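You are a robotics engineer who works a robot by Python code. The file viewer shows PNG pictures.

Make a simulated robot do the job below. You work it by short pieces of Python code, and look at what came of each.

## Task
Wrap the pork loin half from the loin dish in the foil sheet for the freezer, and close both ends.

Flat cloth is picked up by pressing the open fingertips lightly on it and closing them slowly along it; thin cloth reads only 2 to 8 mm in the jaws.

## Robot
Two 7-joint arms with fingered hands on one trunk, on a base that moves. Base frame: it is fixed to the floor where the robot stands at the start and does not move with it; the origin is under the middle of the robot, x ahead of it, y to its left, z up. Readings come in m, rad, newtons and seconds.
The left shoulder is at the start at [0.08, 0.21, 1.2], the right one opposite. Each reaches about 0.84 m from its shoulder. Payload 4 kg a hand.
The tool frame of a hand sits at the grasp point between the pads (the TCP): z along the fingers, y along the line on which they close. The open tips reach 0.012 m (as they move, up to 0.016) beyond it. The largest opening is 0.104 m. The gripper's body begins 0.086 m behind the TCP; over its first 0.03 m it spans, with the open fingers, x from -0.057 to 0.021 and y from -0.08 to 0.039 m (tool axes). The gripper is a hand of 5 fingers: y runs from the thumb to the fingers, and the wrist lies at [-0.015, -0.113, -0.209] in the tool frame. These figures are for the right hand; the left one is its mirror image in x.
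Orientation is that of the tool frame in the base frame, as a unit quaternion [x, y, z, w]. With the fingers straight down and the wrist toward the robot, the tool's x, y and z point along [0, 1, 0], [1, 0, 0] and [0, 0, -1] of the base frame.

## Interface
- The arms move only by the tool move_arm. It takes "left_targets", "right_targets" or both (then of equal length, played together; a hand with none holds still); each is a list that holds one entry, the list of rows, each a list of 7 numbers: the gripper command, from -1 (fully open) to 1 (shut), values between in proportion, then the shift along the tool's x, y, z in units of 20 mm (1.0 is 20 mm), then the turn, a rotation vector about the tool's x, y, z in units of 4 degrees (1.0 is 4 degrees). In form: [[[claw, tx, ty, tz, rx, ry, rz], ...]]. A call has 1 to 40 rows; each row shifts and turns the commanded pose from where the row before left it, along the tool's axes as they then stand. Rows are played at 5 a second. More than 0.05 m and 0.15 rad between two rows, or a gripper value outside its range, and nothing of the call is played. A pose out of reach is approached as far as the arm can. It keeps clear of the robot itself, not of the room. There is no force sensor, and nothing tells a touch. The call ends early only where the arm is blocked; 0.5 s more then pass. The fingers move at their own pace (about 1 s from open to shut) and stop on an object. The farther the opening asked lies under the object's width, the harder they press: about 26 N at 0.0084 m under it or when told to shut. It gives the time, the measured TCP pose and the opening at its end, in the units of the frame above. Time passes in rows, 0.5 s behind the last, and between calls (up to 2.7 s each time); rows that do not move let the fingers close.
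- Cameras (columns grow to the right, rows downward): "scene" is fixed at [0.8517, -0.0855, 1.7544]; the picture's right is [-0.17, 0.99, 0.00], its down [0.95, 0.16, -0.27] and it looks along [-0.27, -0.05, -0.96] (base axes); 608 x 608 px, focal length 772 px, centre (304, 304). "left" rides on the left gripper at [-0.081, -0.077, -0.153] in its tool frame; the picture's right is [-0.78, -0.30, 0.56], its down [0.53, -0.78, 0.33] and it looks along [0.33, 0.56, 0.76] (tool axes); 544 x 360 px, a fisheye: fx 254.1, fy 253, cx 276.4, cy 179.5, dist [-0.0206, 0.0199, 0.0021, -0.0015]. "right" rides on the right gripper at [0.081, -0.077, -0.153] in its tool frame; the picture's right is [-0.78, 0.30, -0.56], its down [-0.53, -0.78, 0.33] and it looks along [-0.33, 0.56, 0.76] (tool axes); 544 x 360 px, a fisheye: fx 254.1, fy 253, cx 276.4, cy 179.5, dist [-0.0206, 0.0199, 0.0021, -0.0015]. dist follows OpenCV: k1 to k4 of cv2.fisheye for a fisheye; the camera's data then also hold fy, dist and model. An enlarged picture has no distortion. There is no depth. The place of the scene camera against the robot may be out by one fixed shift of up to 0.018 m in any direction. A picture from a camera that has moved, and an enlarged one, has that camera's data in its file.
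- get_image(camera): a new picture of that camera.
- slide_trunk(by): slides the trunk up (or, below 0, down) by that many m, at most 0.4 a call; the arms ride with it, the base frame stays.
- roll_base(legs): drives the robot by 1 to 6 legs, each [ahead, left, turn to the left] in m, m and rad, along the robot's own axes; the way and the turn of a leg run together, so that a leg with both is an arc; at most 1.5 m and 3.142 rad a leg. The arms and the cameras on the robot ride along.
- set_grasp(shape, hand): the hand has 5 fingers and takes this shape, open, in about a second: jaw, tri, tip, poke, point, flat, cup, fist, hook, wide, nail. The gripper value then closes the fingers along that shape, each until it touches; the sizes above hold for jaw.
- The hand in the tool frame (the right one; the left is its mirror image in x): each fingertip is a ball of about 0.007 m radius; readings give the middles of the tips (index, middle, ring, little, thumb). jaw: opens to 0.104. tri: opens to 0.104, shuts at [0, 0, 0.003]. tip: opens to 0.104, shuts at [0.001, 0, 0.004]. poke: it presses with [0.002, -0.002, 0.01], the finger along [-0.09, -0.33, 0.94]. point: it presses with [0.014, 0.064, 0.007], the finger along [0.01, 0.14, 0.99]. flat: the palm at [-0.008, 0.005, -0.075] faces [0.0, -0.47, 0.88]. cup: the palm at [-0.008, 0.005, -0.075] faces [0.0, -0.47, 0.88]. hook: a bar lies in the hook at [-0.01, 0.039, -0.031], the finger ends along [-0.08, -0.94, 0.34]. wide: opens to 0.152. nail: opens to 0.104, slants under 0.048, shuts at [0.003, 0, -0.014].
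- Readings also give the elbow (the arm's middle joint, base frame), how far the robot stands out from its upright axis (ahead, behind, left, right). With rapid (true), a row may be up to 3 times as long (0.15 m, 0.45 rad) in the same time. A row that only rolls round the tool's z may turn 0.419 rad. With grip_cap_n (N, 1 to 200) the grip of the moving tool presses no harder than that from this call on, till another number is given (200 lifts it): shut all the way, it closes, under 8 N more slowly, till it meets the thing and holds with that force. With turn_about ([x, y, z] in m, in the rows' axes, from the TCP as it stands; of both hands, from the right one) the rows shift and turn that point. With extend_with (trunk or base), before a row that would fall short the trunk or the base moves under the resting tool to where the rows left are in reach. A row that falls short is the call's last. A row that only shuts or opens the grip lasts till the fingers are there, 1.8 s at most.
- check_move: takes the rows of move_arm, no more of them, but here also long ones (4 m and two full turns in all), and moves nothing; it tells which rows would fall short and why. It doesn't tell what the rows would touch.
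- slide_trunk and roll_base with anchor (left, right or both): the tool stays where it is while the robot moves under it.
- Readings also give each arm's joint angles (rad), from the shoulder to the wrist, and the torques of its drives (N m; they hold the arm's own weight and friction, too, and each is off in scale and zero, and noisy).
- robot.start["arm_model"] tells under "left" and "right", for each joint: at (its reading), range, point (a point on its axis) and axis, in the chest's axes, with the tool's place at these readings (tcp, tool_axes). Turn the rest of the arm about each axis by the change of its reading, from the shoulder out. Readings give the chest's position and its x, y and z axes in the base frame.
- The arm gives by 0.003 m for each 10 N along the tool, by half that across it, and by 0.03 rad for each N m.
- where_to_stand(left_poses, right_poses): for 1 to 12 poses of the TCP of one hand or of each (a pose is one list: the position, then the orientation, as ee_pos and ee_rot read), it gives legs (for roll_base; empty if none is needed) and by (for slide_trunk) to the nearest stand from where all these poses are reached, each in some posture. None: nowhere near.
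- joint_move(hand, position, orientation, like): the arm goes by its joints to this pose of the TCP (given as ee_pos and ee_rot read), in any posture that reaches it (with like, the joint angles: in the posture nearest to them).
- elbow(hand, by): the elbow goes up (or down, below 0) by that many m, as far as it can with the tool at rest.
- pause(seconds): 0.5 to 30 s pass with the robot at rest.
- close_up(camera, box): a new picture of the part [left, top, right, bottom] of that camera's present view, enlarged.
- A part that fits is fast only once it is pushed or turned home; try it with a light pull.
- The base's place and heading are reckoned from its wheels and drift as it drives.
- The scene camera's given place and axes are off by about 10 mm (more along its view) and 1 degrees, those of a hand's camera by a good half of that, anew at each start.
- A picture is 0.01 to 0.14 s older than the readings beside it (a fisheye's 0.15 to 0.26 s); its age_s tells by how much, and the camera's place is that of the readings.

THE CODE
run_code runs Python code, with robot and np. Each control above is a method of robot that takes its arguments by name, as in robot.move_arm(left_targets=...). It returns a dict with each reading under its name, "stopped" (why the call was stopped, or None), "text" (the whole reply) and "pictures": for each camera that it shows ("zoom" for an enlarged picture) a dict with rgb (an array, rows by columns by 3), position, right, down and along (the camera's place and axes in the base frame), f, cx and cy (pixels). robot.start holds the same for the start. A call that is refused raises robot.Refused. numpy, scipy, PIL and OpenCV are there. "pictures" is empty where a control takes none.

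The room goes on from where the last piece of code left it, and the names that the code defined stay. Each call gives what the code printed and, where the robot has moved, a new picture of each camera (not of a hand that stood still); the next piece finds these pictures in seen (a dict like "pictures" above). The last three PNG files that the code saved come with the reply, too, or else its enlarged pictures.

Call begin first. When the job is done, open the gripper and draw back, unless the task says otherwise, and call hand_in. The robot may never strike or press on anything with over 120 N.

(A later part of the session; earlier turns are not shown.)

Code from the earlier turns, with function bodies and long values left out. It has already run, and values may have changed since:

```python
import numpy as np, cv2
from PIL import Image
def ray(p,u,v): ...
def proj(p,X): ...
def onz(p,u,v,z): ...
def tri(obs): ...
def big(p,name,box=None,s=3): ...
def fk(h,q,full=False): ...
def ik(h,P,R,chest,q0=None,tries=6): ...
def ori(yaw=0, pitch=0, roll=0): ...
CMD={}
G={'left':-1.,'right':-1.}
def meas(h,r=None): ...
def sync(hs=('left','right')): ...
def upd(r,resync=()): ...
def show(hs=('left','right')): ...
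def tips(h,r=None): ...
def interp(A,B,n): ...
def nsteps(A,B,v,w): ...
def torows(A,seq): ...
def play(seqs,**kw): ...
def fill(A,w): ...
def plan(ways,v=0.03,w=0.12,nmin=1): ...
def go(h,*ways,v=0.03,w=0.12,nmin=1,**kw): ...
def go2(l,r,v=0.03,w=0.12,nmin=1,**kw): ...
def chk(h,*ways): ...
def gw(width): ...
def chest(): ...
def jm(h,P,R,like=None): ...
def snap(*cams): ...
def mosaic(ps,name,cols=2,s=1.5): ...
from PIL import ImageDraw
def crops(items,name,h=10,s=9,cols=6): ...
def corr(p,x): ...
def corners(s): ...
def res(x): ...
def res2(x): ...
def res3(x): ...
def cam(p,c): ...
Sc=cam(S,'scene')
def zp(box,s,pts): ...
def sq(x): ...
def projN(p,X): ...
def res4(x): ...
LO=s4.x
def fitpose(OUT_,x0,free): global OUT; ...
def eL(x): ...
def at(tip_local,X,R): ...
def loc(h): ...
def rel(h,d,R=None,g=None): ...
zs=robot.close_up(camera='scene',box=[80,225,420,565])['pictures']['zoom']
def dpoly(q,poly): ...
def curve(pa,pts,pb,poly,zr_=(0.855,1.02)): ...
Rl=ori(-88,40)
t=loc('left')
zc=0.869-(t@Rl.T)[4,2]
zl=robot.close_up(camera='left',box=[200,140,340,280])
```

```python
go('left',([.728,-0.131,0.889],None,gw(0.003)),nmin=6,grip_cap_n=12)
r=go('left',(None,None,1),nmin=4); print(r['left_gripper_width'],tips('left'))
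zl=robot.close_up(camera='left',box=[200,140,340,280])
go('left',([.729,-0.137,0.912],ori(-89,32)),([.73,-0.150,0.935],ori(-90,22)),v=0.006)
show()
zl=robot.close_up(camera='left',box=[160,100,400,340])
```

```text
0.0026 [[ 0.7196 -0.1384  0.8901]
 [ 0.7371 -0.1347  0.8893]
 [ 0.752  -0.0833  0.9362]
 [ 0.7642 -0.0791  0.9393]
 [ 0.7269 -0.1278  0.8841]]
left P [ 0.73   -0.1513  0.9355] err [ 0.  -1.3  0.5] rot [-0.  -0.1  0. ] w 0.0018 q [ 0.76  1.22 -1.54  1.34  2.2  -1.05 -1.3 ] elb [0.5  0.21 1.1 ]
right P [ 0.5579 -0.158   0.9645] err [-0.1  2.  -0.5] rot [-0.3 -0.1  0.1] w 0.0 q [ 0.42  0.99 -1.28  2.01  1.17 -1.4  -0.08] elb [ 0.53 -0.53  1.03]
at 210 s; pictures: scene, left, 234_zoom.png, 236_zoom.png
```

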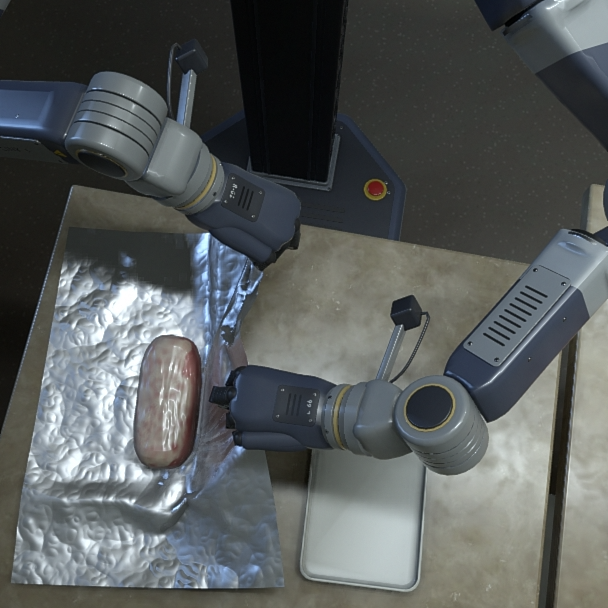

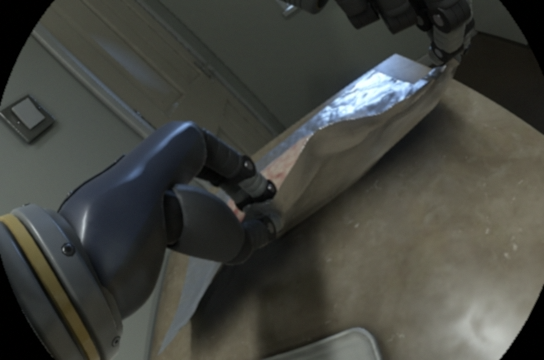

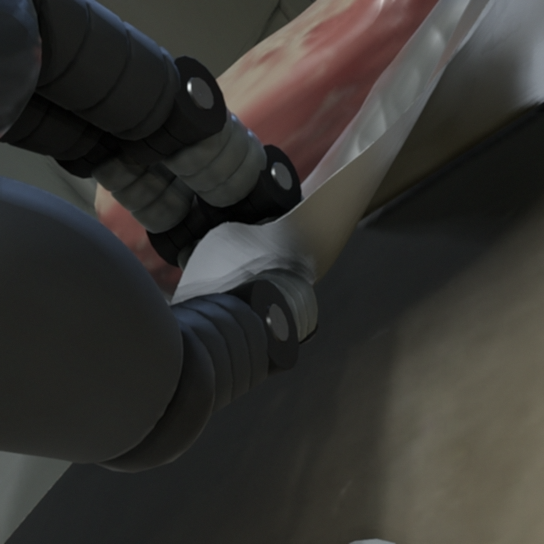

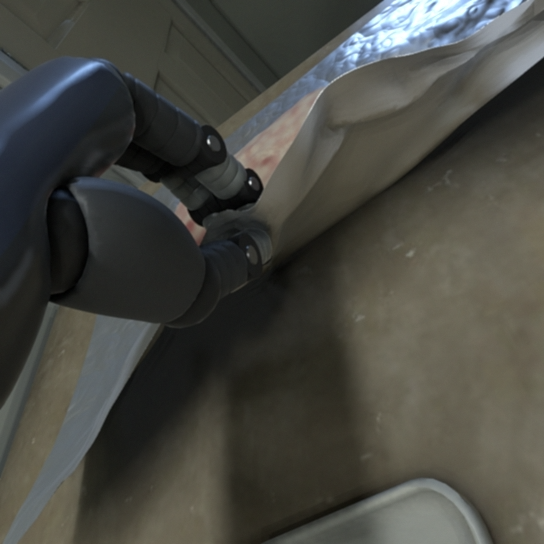

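```python
zs=robot.close_up(camera='scene',box=[80,315,250,485])['pictures']['zoom']
for n,(u,v) in dict(nr=(69,228),fr=(12,583),fl=(284,587),mid=(33,430)).items(): print(n,onz(Sc,u,v,0.8615))
def loinfit(p,x0,ymask=None):
    im=p['rgb'].astype(float); m=((im[:,:,0]-im[:,:,2])>6)&((im[:,:,0]-im[:,:,1])>3)
    m=cv2.morphologyEx(m.astype(np.uint8),cv2.MORPH_OPEN,np.ones((5,5),np.uint8))
    n,lab,st,_=cv2.connectedComponentsWithStats(m); m=(lab==1+np.argmax(st[1:,4])).astype(np.uint8)
    return m
def overlay(p,x,name):
    im=Image.fromarray(p['rgb'].astype(np.uint8)); d=ImageDraw.Draw(im)
    hull=cv2.convexHull(projN(p,sq(x)).astype(np.float32))[:,0]
    d.line([tuple(q) for q in np.r_[hull,hull[:1]]],fill='lime'); im.save(name)
x0=LO.copy(); x0[:4]=[.742,-.239,.892,.1]
x,e=fitpose([(Sc,[(172,335),(146,350),(137,400),(135,445),(160,468),(188,458),(200,400),(197,350)])],x0,[0,1,3]); print(x,e)
overlay(cam(zs,'scene'),x,'o.png')
```

```text
nr [ 0.5472 -0.4083  0.8615]
fr [ 0.9572 -0.3728  0.8615]
fl [ 0.9149 -0.0802  0.8615]
mid [ 0.7931 -0.3911  0.8615]
[ 0.7395 -0.2398  0.892   0.1135  0.0739  0.0347  0.0366  0.5973  1.0339] [ 0.6  0.3  0.6  0.1  0.7  0.5 -0.3  0.8]
at 210 s; pictures: o.png
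```

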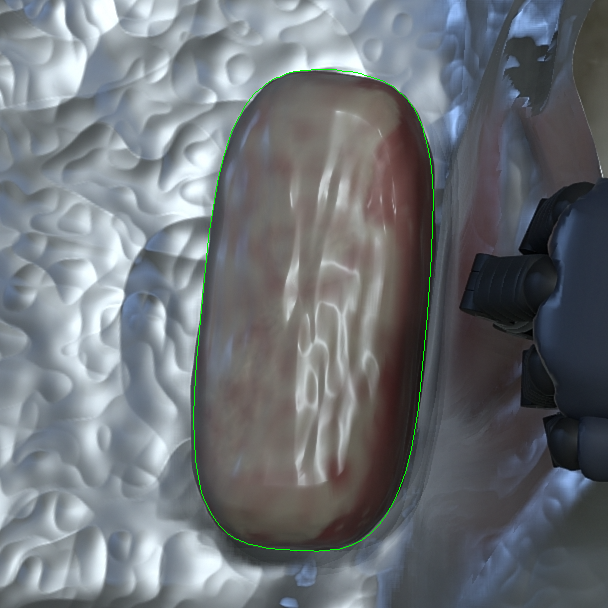

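```python
def section(a=0.036,b=0.0325,n=2.25):
    t=np.linspace(0,2*np.pi,1441); f=lambda v: np.sign(v)*np.abs(v)**(2/n)
    Y=a*f(np.sin(t)); Z=b-b*f(np.cos(t)); s=np.r_[0,np.cumsum(np.hypot(np.diff(Y),np.diff(Z)))]
    ang=np.unwrap(np.arctan2(np.gradient(Z),np.gradient(Y)))
    return Y,Z,s,np.degrees(ang)
SEC=section(); print('circ',SEC[2][-1])
def invol(phi,L):
    Y,Z,s,ang=SEC; k=np.argmin(abs(ang-phi)); fr=max(L-s[k],0)
    return Y[k]+fr*np.cos(np.radians(phi)),Z[k]+fr*np.sin(np.radians(phi))
FR={'c':np.array([.7395,-.240,.8605]),'psi':5.5}
def W(ax,lat,h):
    ps=np.radians(FR['psi']); return FR['c']+np.array([ax*np.cos(ps)-lat*np.sin(ps),ax*np.sin(ps)+lat*np.cos(ps),h])
for phi in range(40,200,10): print(phi,np.round(invol(phi,0.127),3))
wl=[];wr=[]
for phi,pl,pr in [(55,18,0),(70,10,2),(85,2,5),(100,-6,10)]:
    y,h=invol(phi,0.127)
    wl.append((W(0.0,y,h+0.002),ori(-90+4,pl))); wr.append((W(-0.186,y+0.002,h+0.002),ori(88,pr)))
print(wl[0][0],wr[0][0],CMD['left'][0],CMD['right'][0])
go2(wl,wr,v=0.006); show()
```

```text
circ 0.22016272295502665
40 [0.102 0.072]
50 [0.09  0.084]
60 [0.077 0.093]
70 [0.063 0.1  ]
80 [0.049 0.103]
90 [0.036 0.104]
100 [0.024 0.103]
110 [0.014 0.101]
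120 [0.005 0.097]
130 [-0.003  0.091]
140 [-0.008  0.086]
150 [-0.013  0.08 ]
160 [-0.015  0.074]
170 [-0.017  0.069]
180 [-0.017  0.065]
190 [-0.017  0.063]
[ 0.7315 -0.1569  0.9514] [ 0.5462 -0.1727  0.9514] [ 0.73  -0.15   0.935] [ 0.558 -0.16   0.965]
left P [ 0.7372 -0.2183  0.9654] err [ 0.021  -2.4048 -0.5463] rot [-0.1 -0.1  0. ] w 0.0007 q [ 0.36  1.64 -1.71  1.32  2.   -1.   -0.67] elb [0.58 0.13 1.22]
right P [ 0.5512 -0.2299  0.9661] err [-0.6436  1.8317  0.1537] rot [-0.5 -0.  -0.1] w 0.0 q [ 0.89  0.79 -1.33  2.14  1.34 -1.41 -0.48] elb [ 0.43 -0.59  0.99]
at 214 s; pictures: scene, right, left
```

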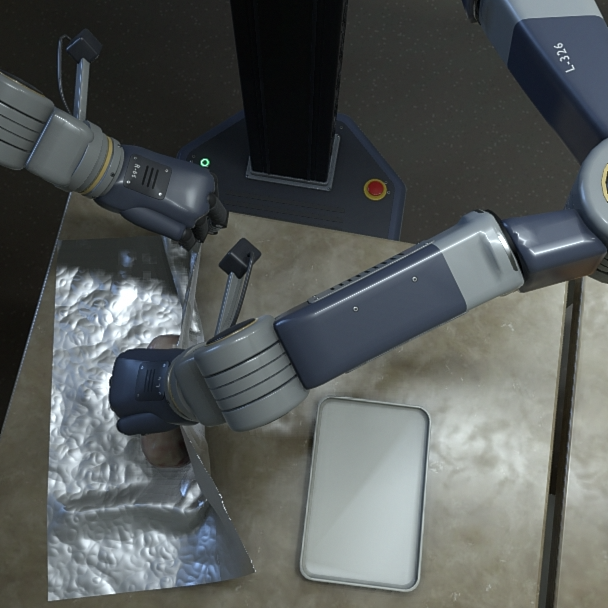

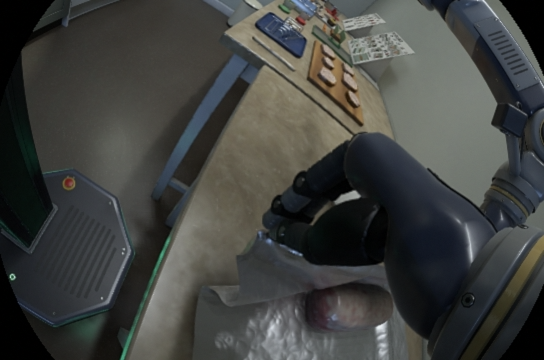

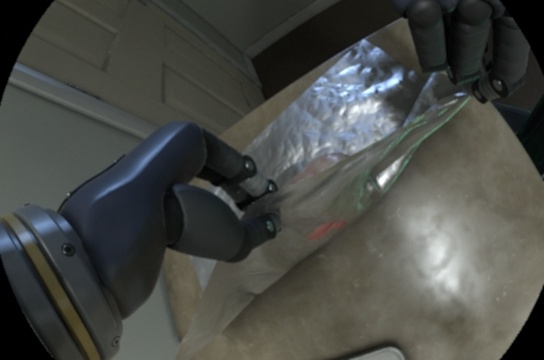

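```python
zs=robot.close_up(camera='scene',box=[0,220,388,608])['pictures']['zoom']
zr=robot.close_up(camera='right',box=[170,200,430,360])['pictures']['zoom']
zl=robot.close_up(camera='left',box=[140,20,500,360])['pictures']['zoom']
for n,(u,v) in dict(nr=(56,240),fr=(48,601),fold_near=(165,236),fold_far=(212,581)).items(): print(n,onz(Sc,u,v,0.8615))
```

```text
nr [ 0.5649 -0.4203  0.8615]
fr [ 0.969  -0.3298  0.8615]
fold_near [ 0.5387 -0.2902  0.8615]
fold_far [ 0.9211 -0.1586  0.8615]
at 219 s; pictures: 241_zoom.png, 242_zoom.png, 243_zoom.png
```

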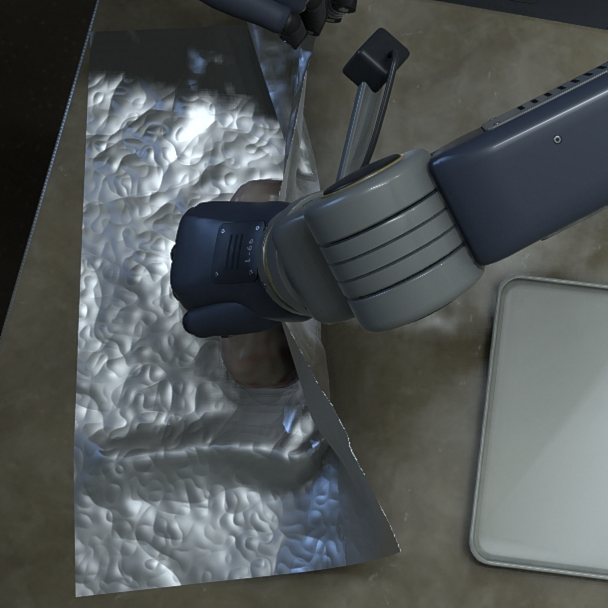

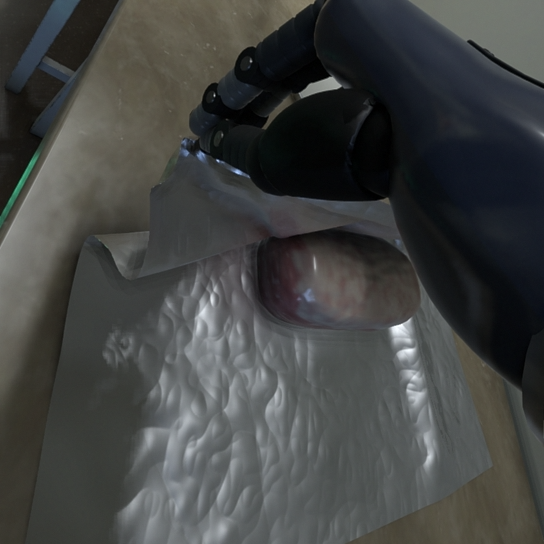

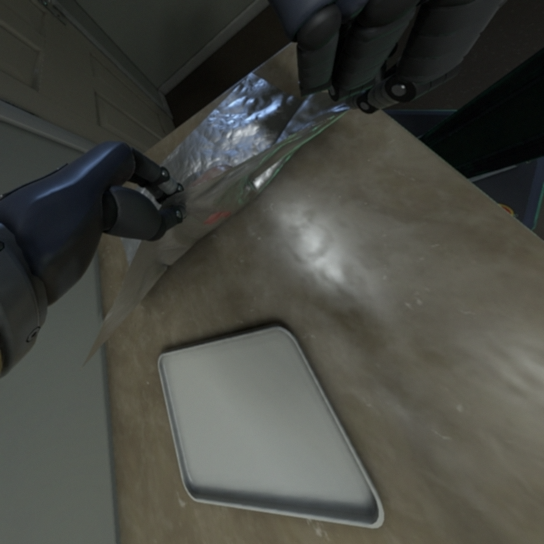

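```python
FR={'c':np.array([.7385,-.239,.8605]),'psi':12.0}
go('right',(W(-0.180,0.050,0.120),ori(92,8)),v=0.005)
z=robot.close_up(camera='right',box=[170,200,430,360])
wl=[];wr=[]
for (y,h,pl),(yr,hr,pr) in [((0.008,0.102,-14),(0.034,0.120,12)),((-0.006,0.095,-22),(0.018,0.116,16))]:
    wl.append((W(0.0,y,h),ori(-80,pl))); wr.append((W(-0.181,yr,hr),ori(95,pr)))
go2(wl,wr,v=0.005); show()
z=robot.close_up(camera='right',box=[170,200,430,360])
```

```text
left P [ 0.7389 -0.2447  0.9558] err [-0.8475  0.1689  0.3   ] rot [ 0.  -0.2  0.1] w 0.0007 q [ 0.07  1.73 -1.85  1.13  1.94 -1.14 -0.42] elb [0.61 0.04 1.25]
right P [ 0.5574 -0.2569  0.9743] err [-0.3129  2.1254 -2.2   ] rot [-0.4  0.1 -0.1] w 0.0 q [ 0.99  0.77 -1.26  2.06  1.58 -1.48 -0.75] elb [ 0.41 -0.6   0.98]
at 227 s; pictures: scene, right, left, 245_zoom.png, 247_zoom.png
```

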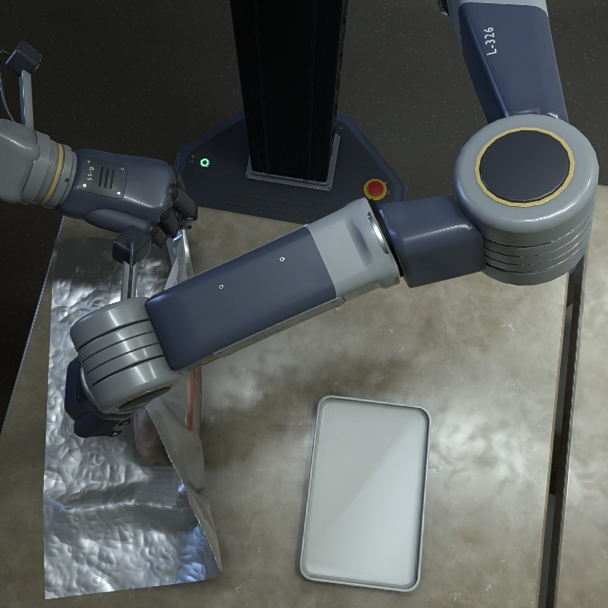

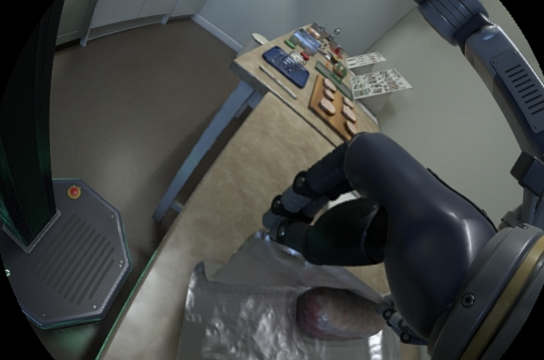

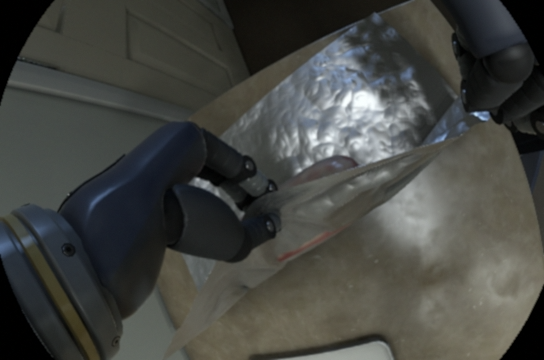

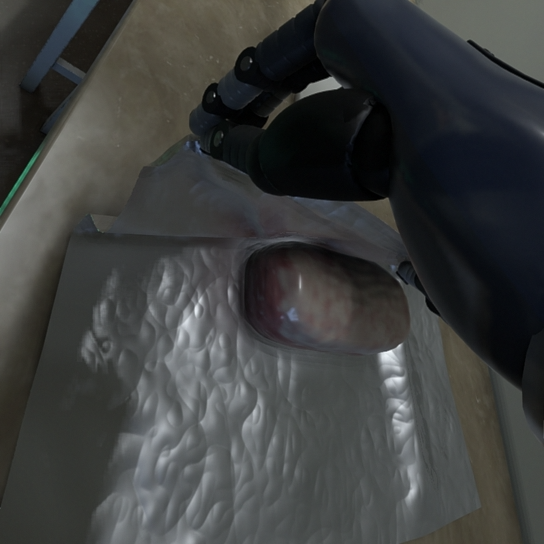

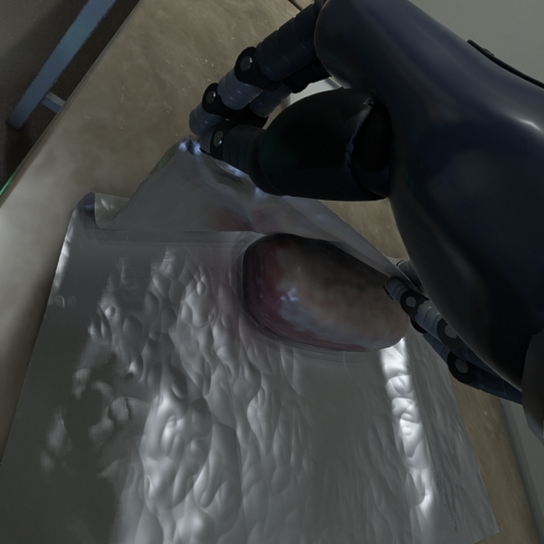

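```python
z=robot.close_up(camera='left',box=[250,190,370,310])
z=robot.close_up(camera='scene',box=[120,350,250,480])
z=robot.close_up(camera='scene',box=[30,420,240,608])
```

```text
at 227 s; pictures: 249_zoom.png, 250_zoom.png, 251_zoom.png
```

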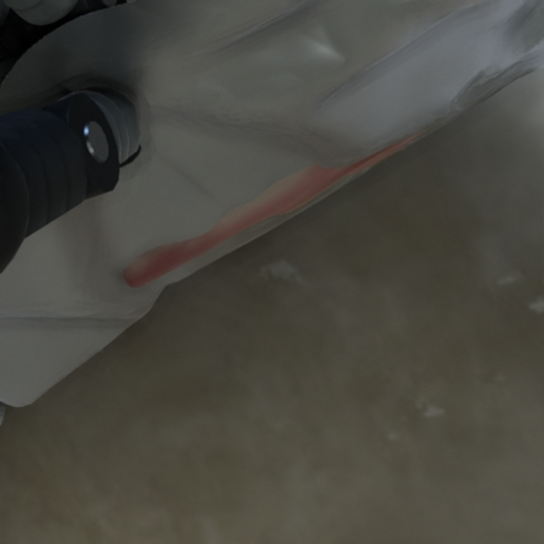

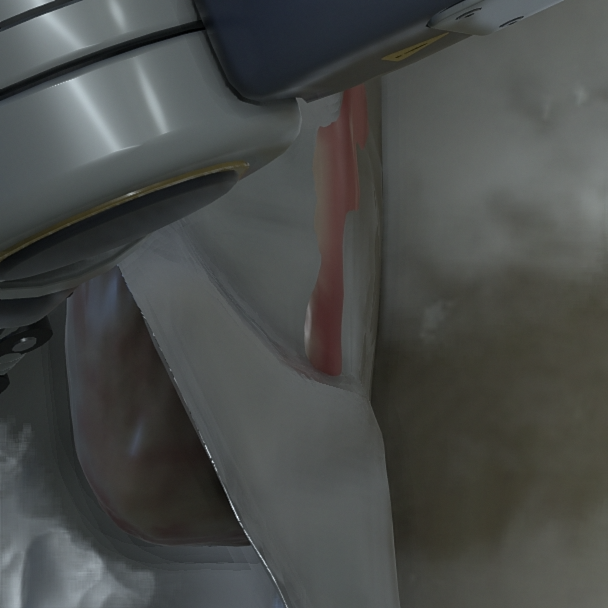

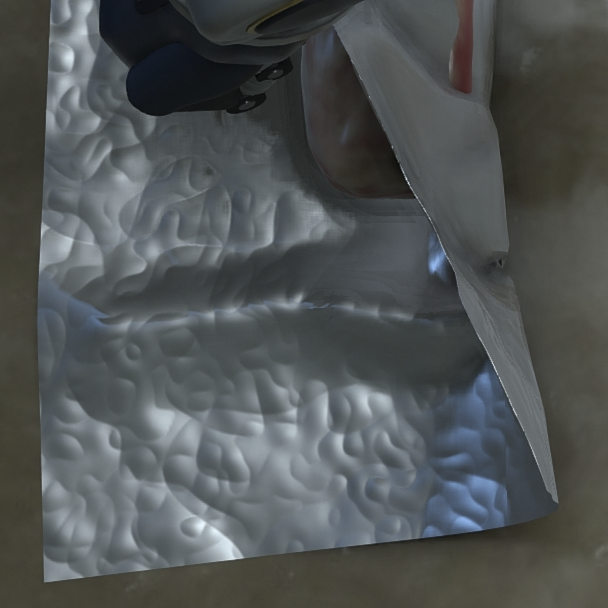

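```python
wl=[];wr=[]
for (y,h,pl),(yr,hr,pr) in [((-0.014,0.087,-30),(0.002,0.108,22)),((-0.022,0.078,-38),(-0.012,0.095,30))]:
    wl.append((W(0.0,y,h),ori(-80,pl))); wr.append((W(-0.183,yr,hr),ori(95,pr)))
go2(wl,wr,v=0.005); show()
z=robot.close_up(camera='right',box=[170,200,430,360])
z=robot.close_up(camera='left',box=[130,40,450,360])
```

```text
left P [ 0.7436 -0.2625  0.9391] err [ 0.5259 -1.9808  0.6   ] rot [ 0.1  0.1 -0.1] w 0.0008 q [-0.23  1.67 -1.94  0.78  1.9  -1.4  -0.44] elb [ 0.61 -0.05  1.24]
right P [ 0.5622 -0.2879  0.954 ] err [ 0.2061  0.8856 -1.5   ] rot [-0.2 -0.2  0.1] w 0.0 q [ 1.29  0.56 -1.33  1.92  1.72 -1.58 -1.11] elb [ 0.34 -0.57  0.94]
at 230 s; pictures: scene, right, left, 253_zoom.png, 254_zoom.png
```

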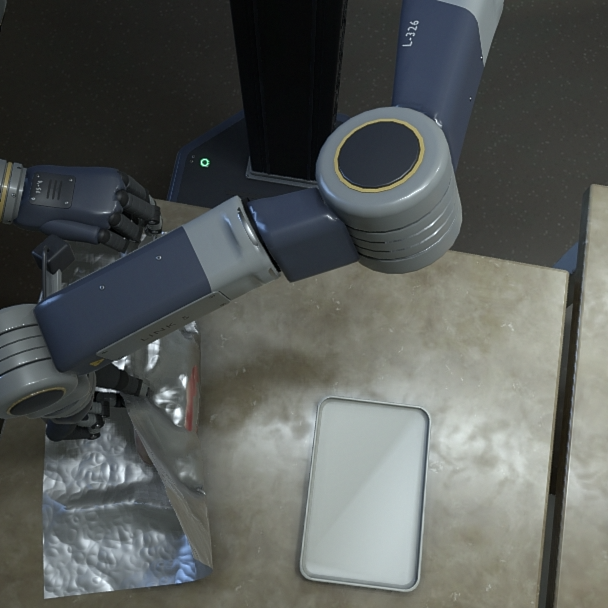

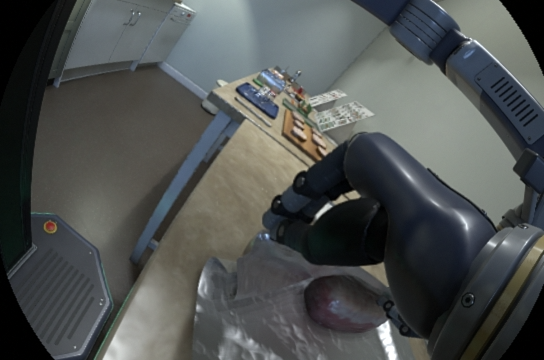

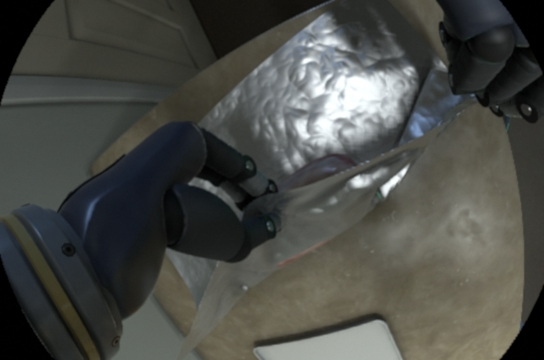

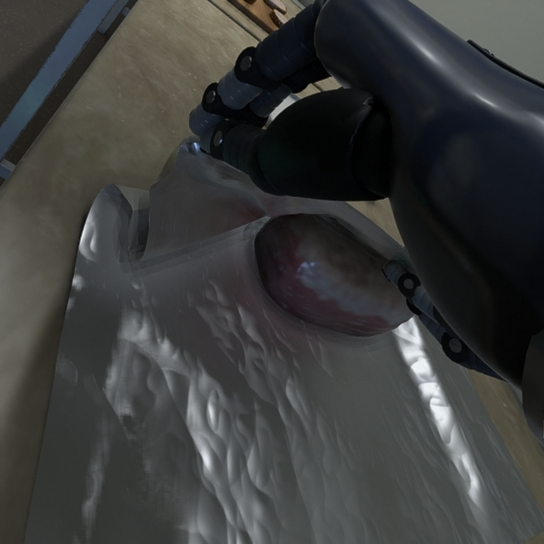

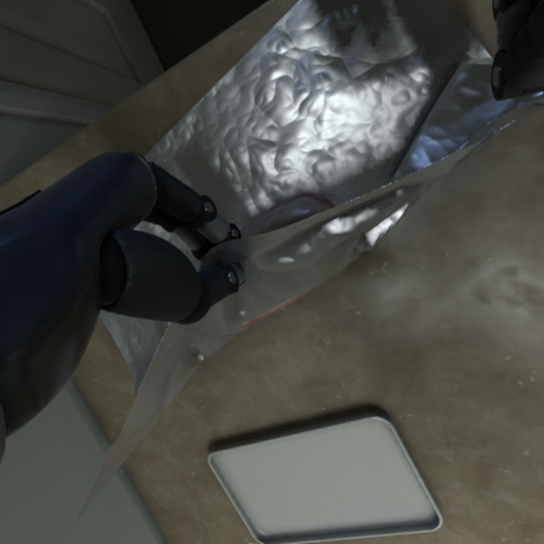

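```python
go('right',(W(-0.182,-0.028,0.070),ori(95,32)),(W(-0.177,-0.038,0.045),ori(95,35)),v=0.005); show(['right'])
z=robot.close_up(camera='right',box=[170,170,430,360])
z=robot.close_up(camera='left',box=[260,20,520,280])
```

```text
right P [ 0.5714 -0.3127  0.9048] err [-1.8685  0.27   -0.7   ] rot [-0.5  0.2 -0.3] w 0.0 q [ 1.41  0.46 -1.38  1.73  1.72 -1.67 -1.36] elb [ 0.31 -0.54  0.93]
at 233 s; pictures: scene, right, 257_zoom.png, 258_zoom.png
```

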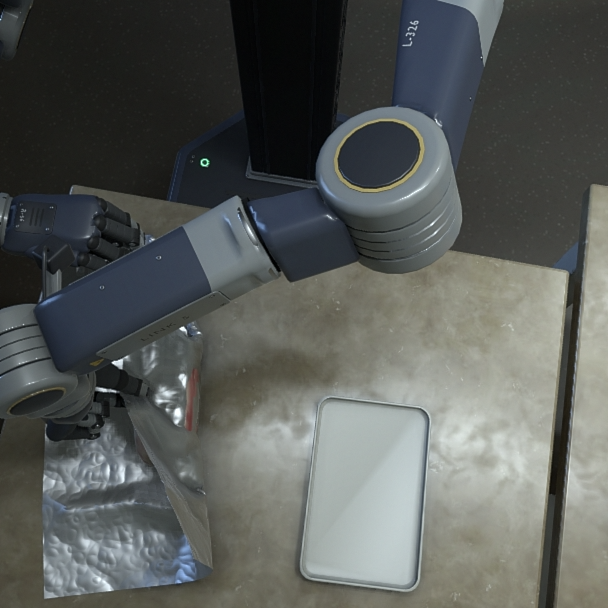

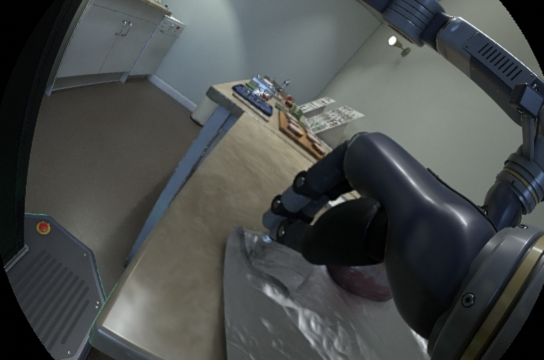

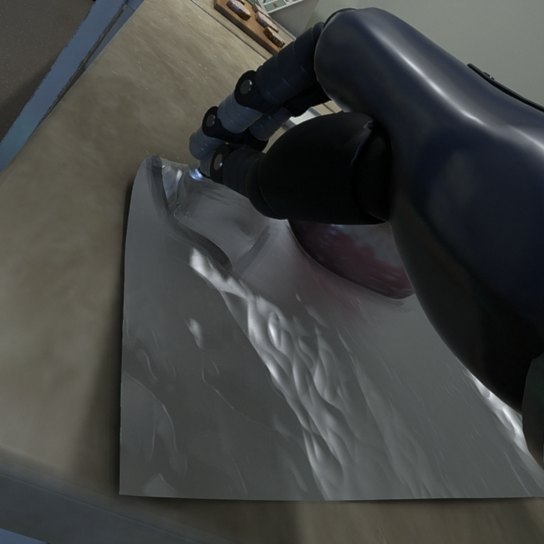

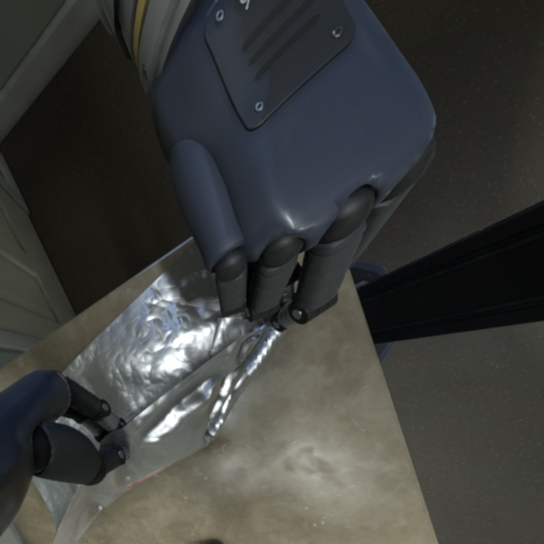

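```python
go('right',(W(-0.174,-0.044,0.030),ori(95,30)),v=0.005)
go('right',(None,None,gw(0.022)),nmin=3)
go('right',(CMD['right'][0]-CMD['right'][1][:,2]*0.035,),v=0.007)
go('right',(W(-0.175,-0.10,0.10),ori(85,10)),v=0.02)
show()
z=robot.close_up(camera='right',box=[150,100,410,360])
z=robot.close_up(camera='left',box=[230,20,490,280])
```

```text
left P [ 0.7437 -0.2627  0.9391] err [ 0.6259 -2.1808  0.6   ] rot [ 0.1  0.1 -0.1] w 0.0008 q [-0.23  1.67 -1.94  0.78  1.9  -1.4  -0.44] elb [ 0.61 -0.05  1.24]
right P [ 0.5873 -0.3707  0.9595] err [-0.8153  2.4993 -1.    ] rot [-0.4 -0.1 -0.1] w 0.0223 q [ 1.28  0.81 -1.23  1.98  1.61 -1.62 -0.88] elb [ 0.36 -0.63  0.99]
at 240 s; pictures: scene, right, 264_zoom.png, 265_zoom.png
```

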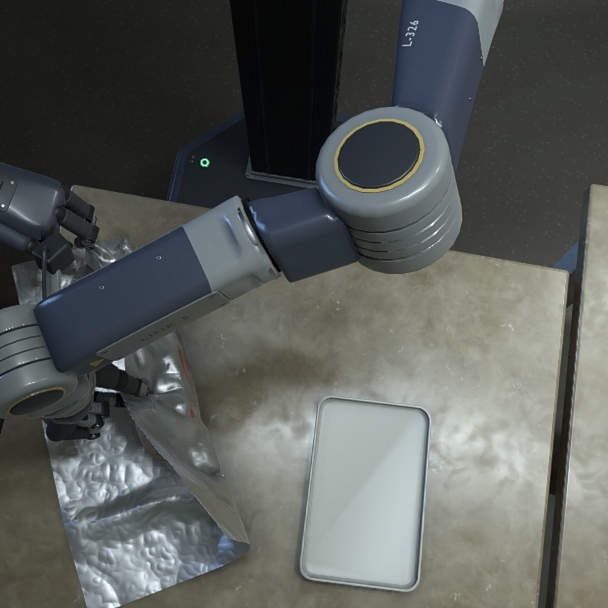

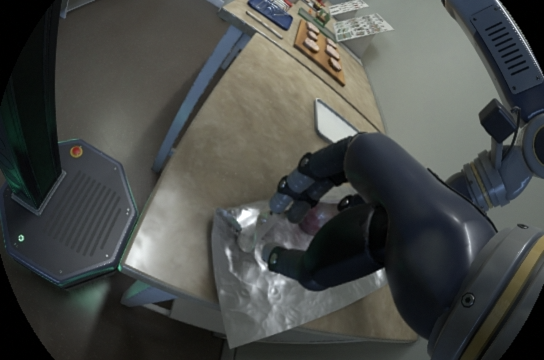

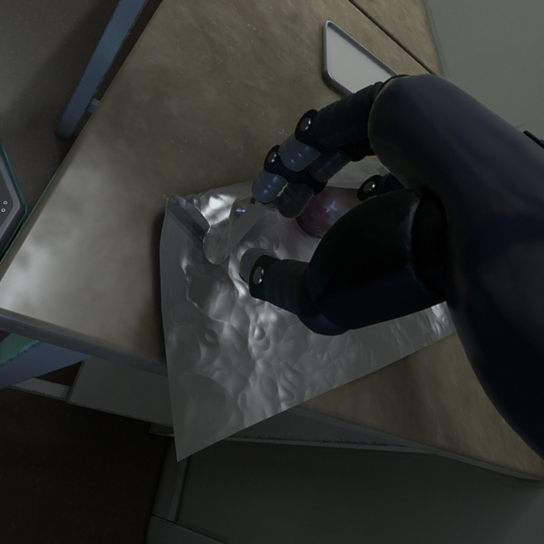

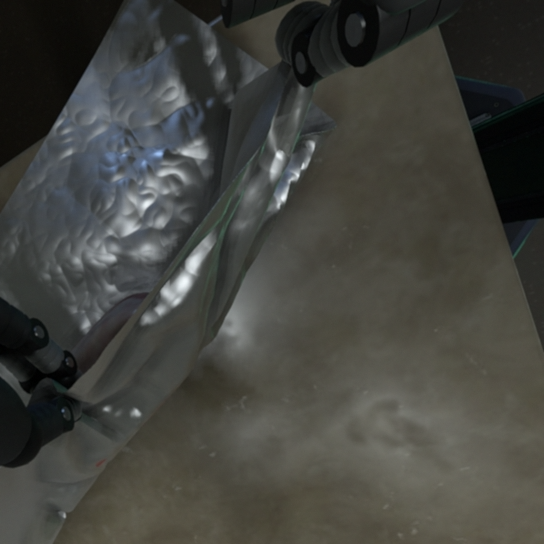

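```python
z=robot.close_up(camera='right',box=[235,165,325,255])
z=robot.close_up(camera='left',box=[420,40,520,140])
print(loc('right'))
for n,(u,v) in dict(nr=(12,265),fr=(88,607),fold_near=(128,240),fold_far=(240,553)).items(): print(n,onz(Sc,u,v,0.8615))
```

```text
[[ 0.0085  0.0178  0.0036]
 [-0.0091  0.0174  0.0041]
 [-0.0251 -0.0068 -0.0549]
 [-0.036  -0.0082 -0.062 ]
 [ 0.     -0.0183  0.0028]]
nr [ 0.6046 -0.465   0.8615]
fr [ 0.9682 -0.2857  0.8615]
fold_near [ 0.5509 -0.3337  0.8615]
fold_far [ 0.8878 -0.1337  0.8615]
at 244 s; pictures: 267_zoom.png, 268_zoom.png
```

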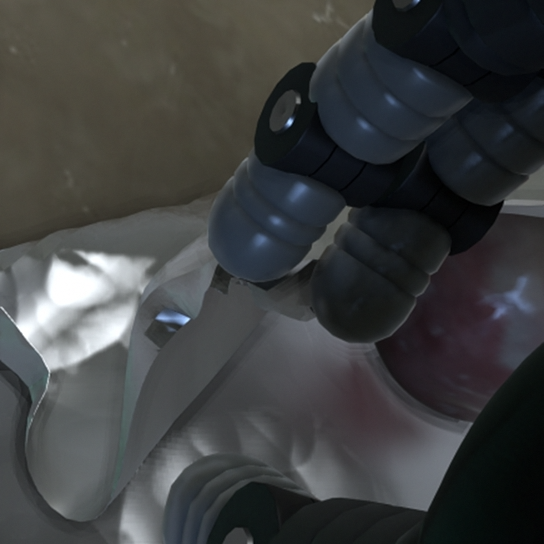

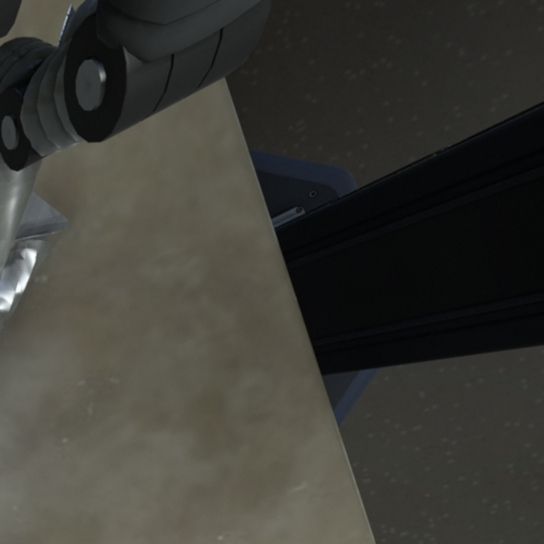

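```python
go('right',rel('right',[-0.003,0.012,0.012],None,gw(0.045)),v=0.004)
z=robot.close_up(camera='right',box=[200,130,360,290])
z=robot.close_up(camera='left',box=[300,10,480,190])
```

```text
at 250 s; pictures: scene, right, 270_zoom.png, 271_zoom.png
```

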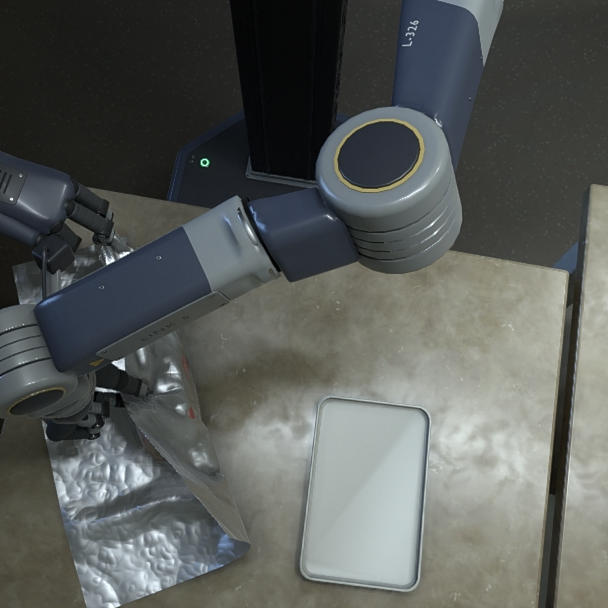

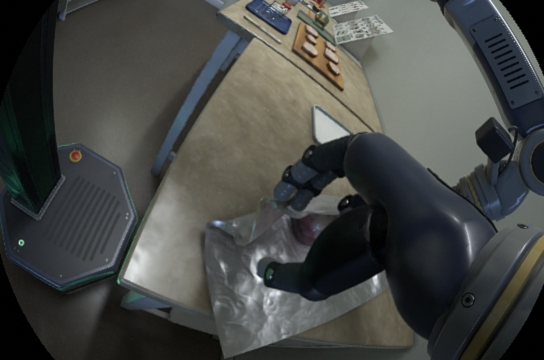

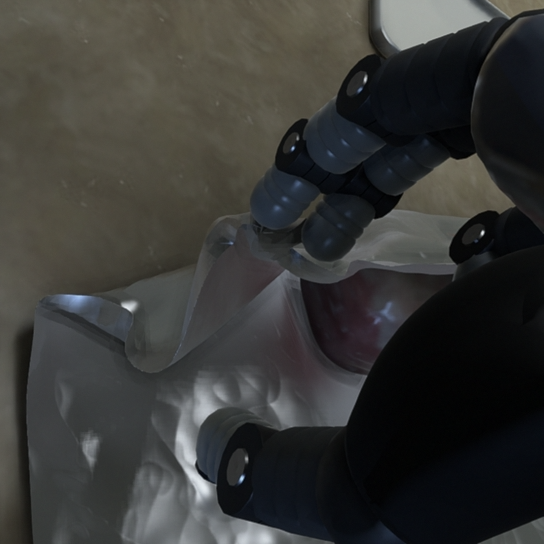

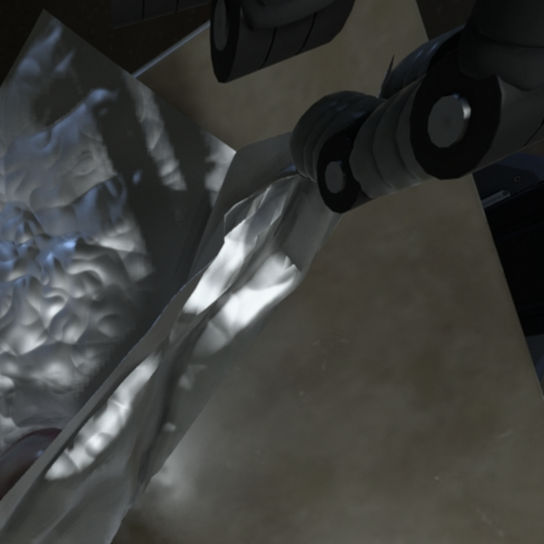

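```python
t=tips('right'); print(t); f=(t[0]+t[1])/2
Rr_=ori(85,0); ft=np.array([0,0.059,0.0035])
tgt=np.array([f[0],f[1]-0.004,0.935])
go('right',(tgt-Rr_@ft,Rr_,-1),v=0.006); print(tips('right'))
r=upd(robot.set_grasp(shape='tip',hand='right')); G['right']=-1; print(tips('right'))
z=robot.close_up(camera='right',box=[200,110,380,290])
go('right',rel('right',[0,0,0.02]),v=0.005)
z=robot.close_up(camera='right',box=[200,110,380,290])
z=robot.close_up(camera='left',box=[300,10,480,190])
```

```text
[[ 0.5782 -0.3299  0.9729]
 [ 0.5963 -0.3302  0.9727]
 [ 0.6082 -0.3775  1.025 ]
 [ 0.6188 -0.381   1.0317]
 [ 0.5821 -0.3876  0.9635]]
[[ 0.5779 -0.3352  0.9338]
 [ 0.5952 -0.3343  0.9321]
 [ 0.6055 -0.4005  0.9922]
 [ 0.6162 -0.4029  0.9993]
 [ 0.5759 -0.4516  0.9362]]
[[ 0.5863 -0.3381  0.9341]
 [ 0.5899 -0.3961  0.9793]
 [ 0.6054 -0.4008  0.9926]
 [ 0.6161 -0.4032  0.9997]
 [ 0.5758 -0.4519  0.9366]]
at 260 s; pictures: scene, right, 275_zoom.png, 277_zoom.png, 278_zoom.png
```

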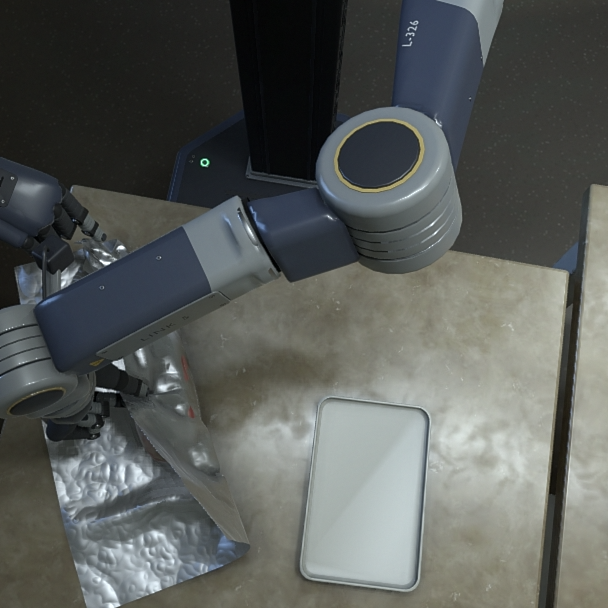

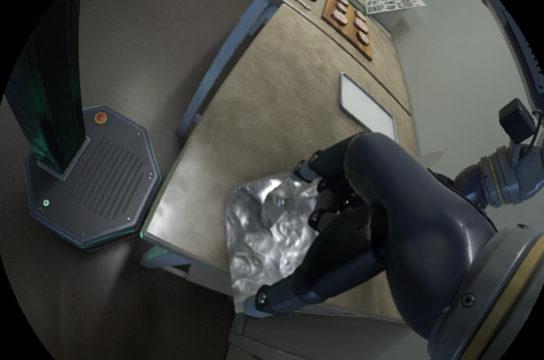

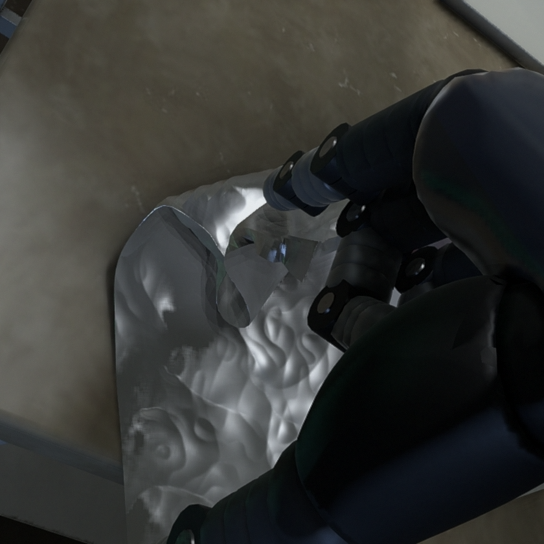

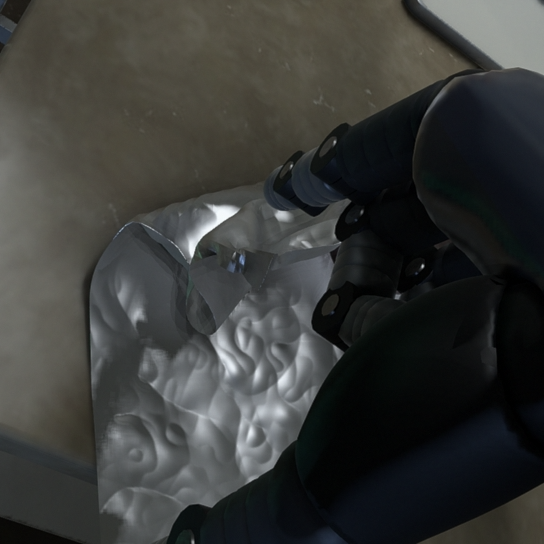

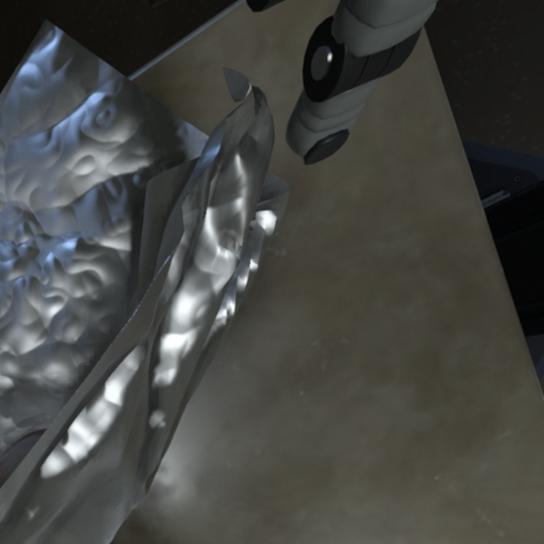

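```python
FR={'c':np.array([.725,-.245,.8605]),'psi':26.0}
go('right',rel('right',[0,0,0.02]),v=0.02)
r=upd(robot.set_grasp(shape='jaw',hand='right')); G['right']=-1
go('right',(W(-0.175,-0.03,0.115),ori(105,2),gw(0.03)),v=0.02); show(); print(tips('right'))
zr=robot.close_up(camera='right',box=[150,140,370,360])['pictures']['zoom']
zl=robot.close_up(camera='left',box=[260,0,500,240])['pictures']['zoom']
```

```text
left P [ 0.7438 -0.2626  0.939 ] err [ 0.7259 -2.0808  0.5   ] rot [ 0.1  0.1 -0.1] w 0.0008 q [-0.23  1.67 -1.94  0.78  1.9  -1.4  -0.44] elb [ 0.61 -0.05  1.24]
right P [ 0.5805 -0.346   0.9758] err [-0.3622  2.6788  0.3   ] rot [-0.2  0.3 -0. ] w 0.0441 q [ 1.    1.   -1.19  1.92  1.71 -1.72 -0.94] elb [ 0.44 -0.64  1.03]
[[ 0.5669 -0.3196  0.9722]
 [ 0.5831 -0.3163  0.9725]
 [ 0.6008 -0.313   0.9758]
 [ 0.6142 -0.3033  0.9887]
 [ 0.5878 -0.373   0.9709]]
at 267 s; pictures: scene, right, 283_zoom.png, 284_zoom.png
```

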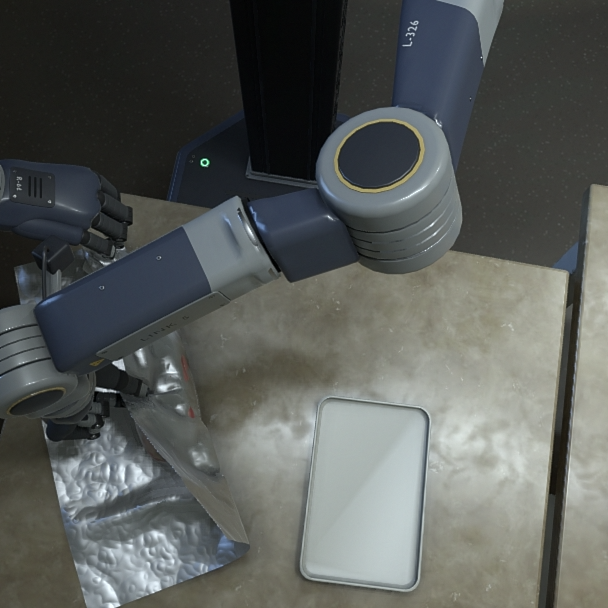

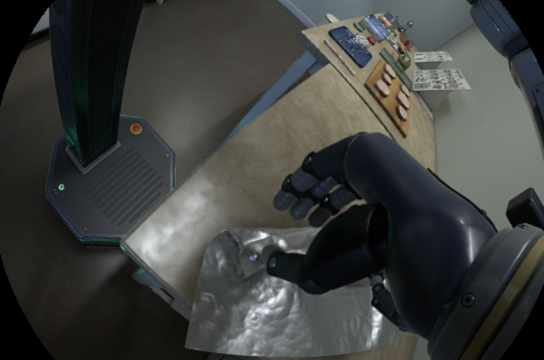

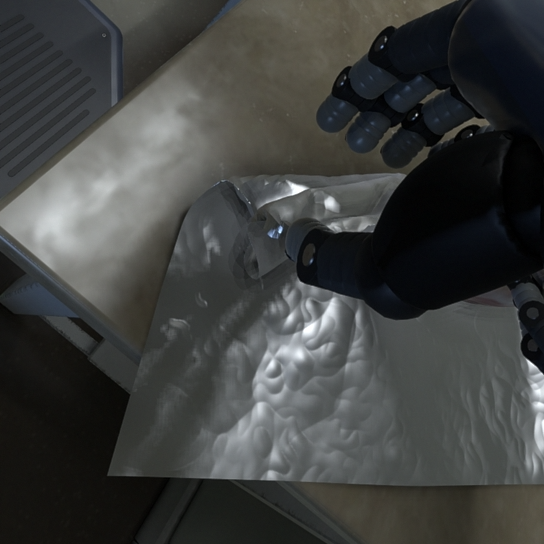

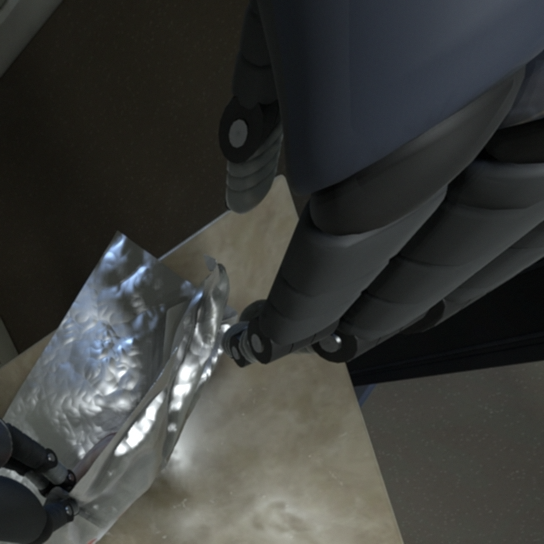

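```python
def tipgo(h,X,R,k=(0,1),g=None):
    t=loc(h)[list(k)].mean(0); return (np.array(X)-R@t,R,g)
Rr_=ori(108,-4)
go('right',(None,Rr_,gw(0.055)),nmin=4)
go('right',tipgo('right',W(-0.172,0.008,0.085),Rr_),tipgo('right',W(-0.170,-0.004,0.062),Rr_),tipgo('right',W(-0.168,-0.022,0.038),Rr_),v=0.006)
print(tips('right'))
zr=robot.close_up(camera='right',box=[190,120,390,320])
go('right',tipgo('right',W(-0.167,-0.028,0.018),Rr_),v=0.005)
for hh in (0.013,0.010,0.007):
    r=go('right',tipgo('right',W(-0.167,-0.028,hh),Rr_)); print(hh,(meas('right')[0]-CMD['right'][0])*1000,np.round(r['right_joint torques'],1))
zr=robot.close_up(camera='right',box=[190,120,390,320])
zl=robot.close_up(camera='left',box=[260,0,500,240])
```

```text
[[ 0.5742 -0.3392  0.897 ]
 [ 0.5896 -0.3335  0.8973]
 [ 0.6057 -0.3267  0.9014]
 [ 0.6194 -0.32    0.9131]
 [ 0.6007 -0.4022  0.9032]]
0.013 [-1.8235  1.5168 -1.1712] [0.2 8.3 3.7 1.1 0.6 0.2 0.1]
0.01 [-1.8235  0.8168 -0.4712] [0.1 8.  3.6 0.8 0.5 0.2 0. ]
0.007 [-1.1235  1.4168  0.6288] [0.3 7.8 3.5 1.1 0.4 0.1 0.1]
at 281 s; pictures: scene, right, 288_zoom.png, 293_zoom.png, 294_zoom.png
```

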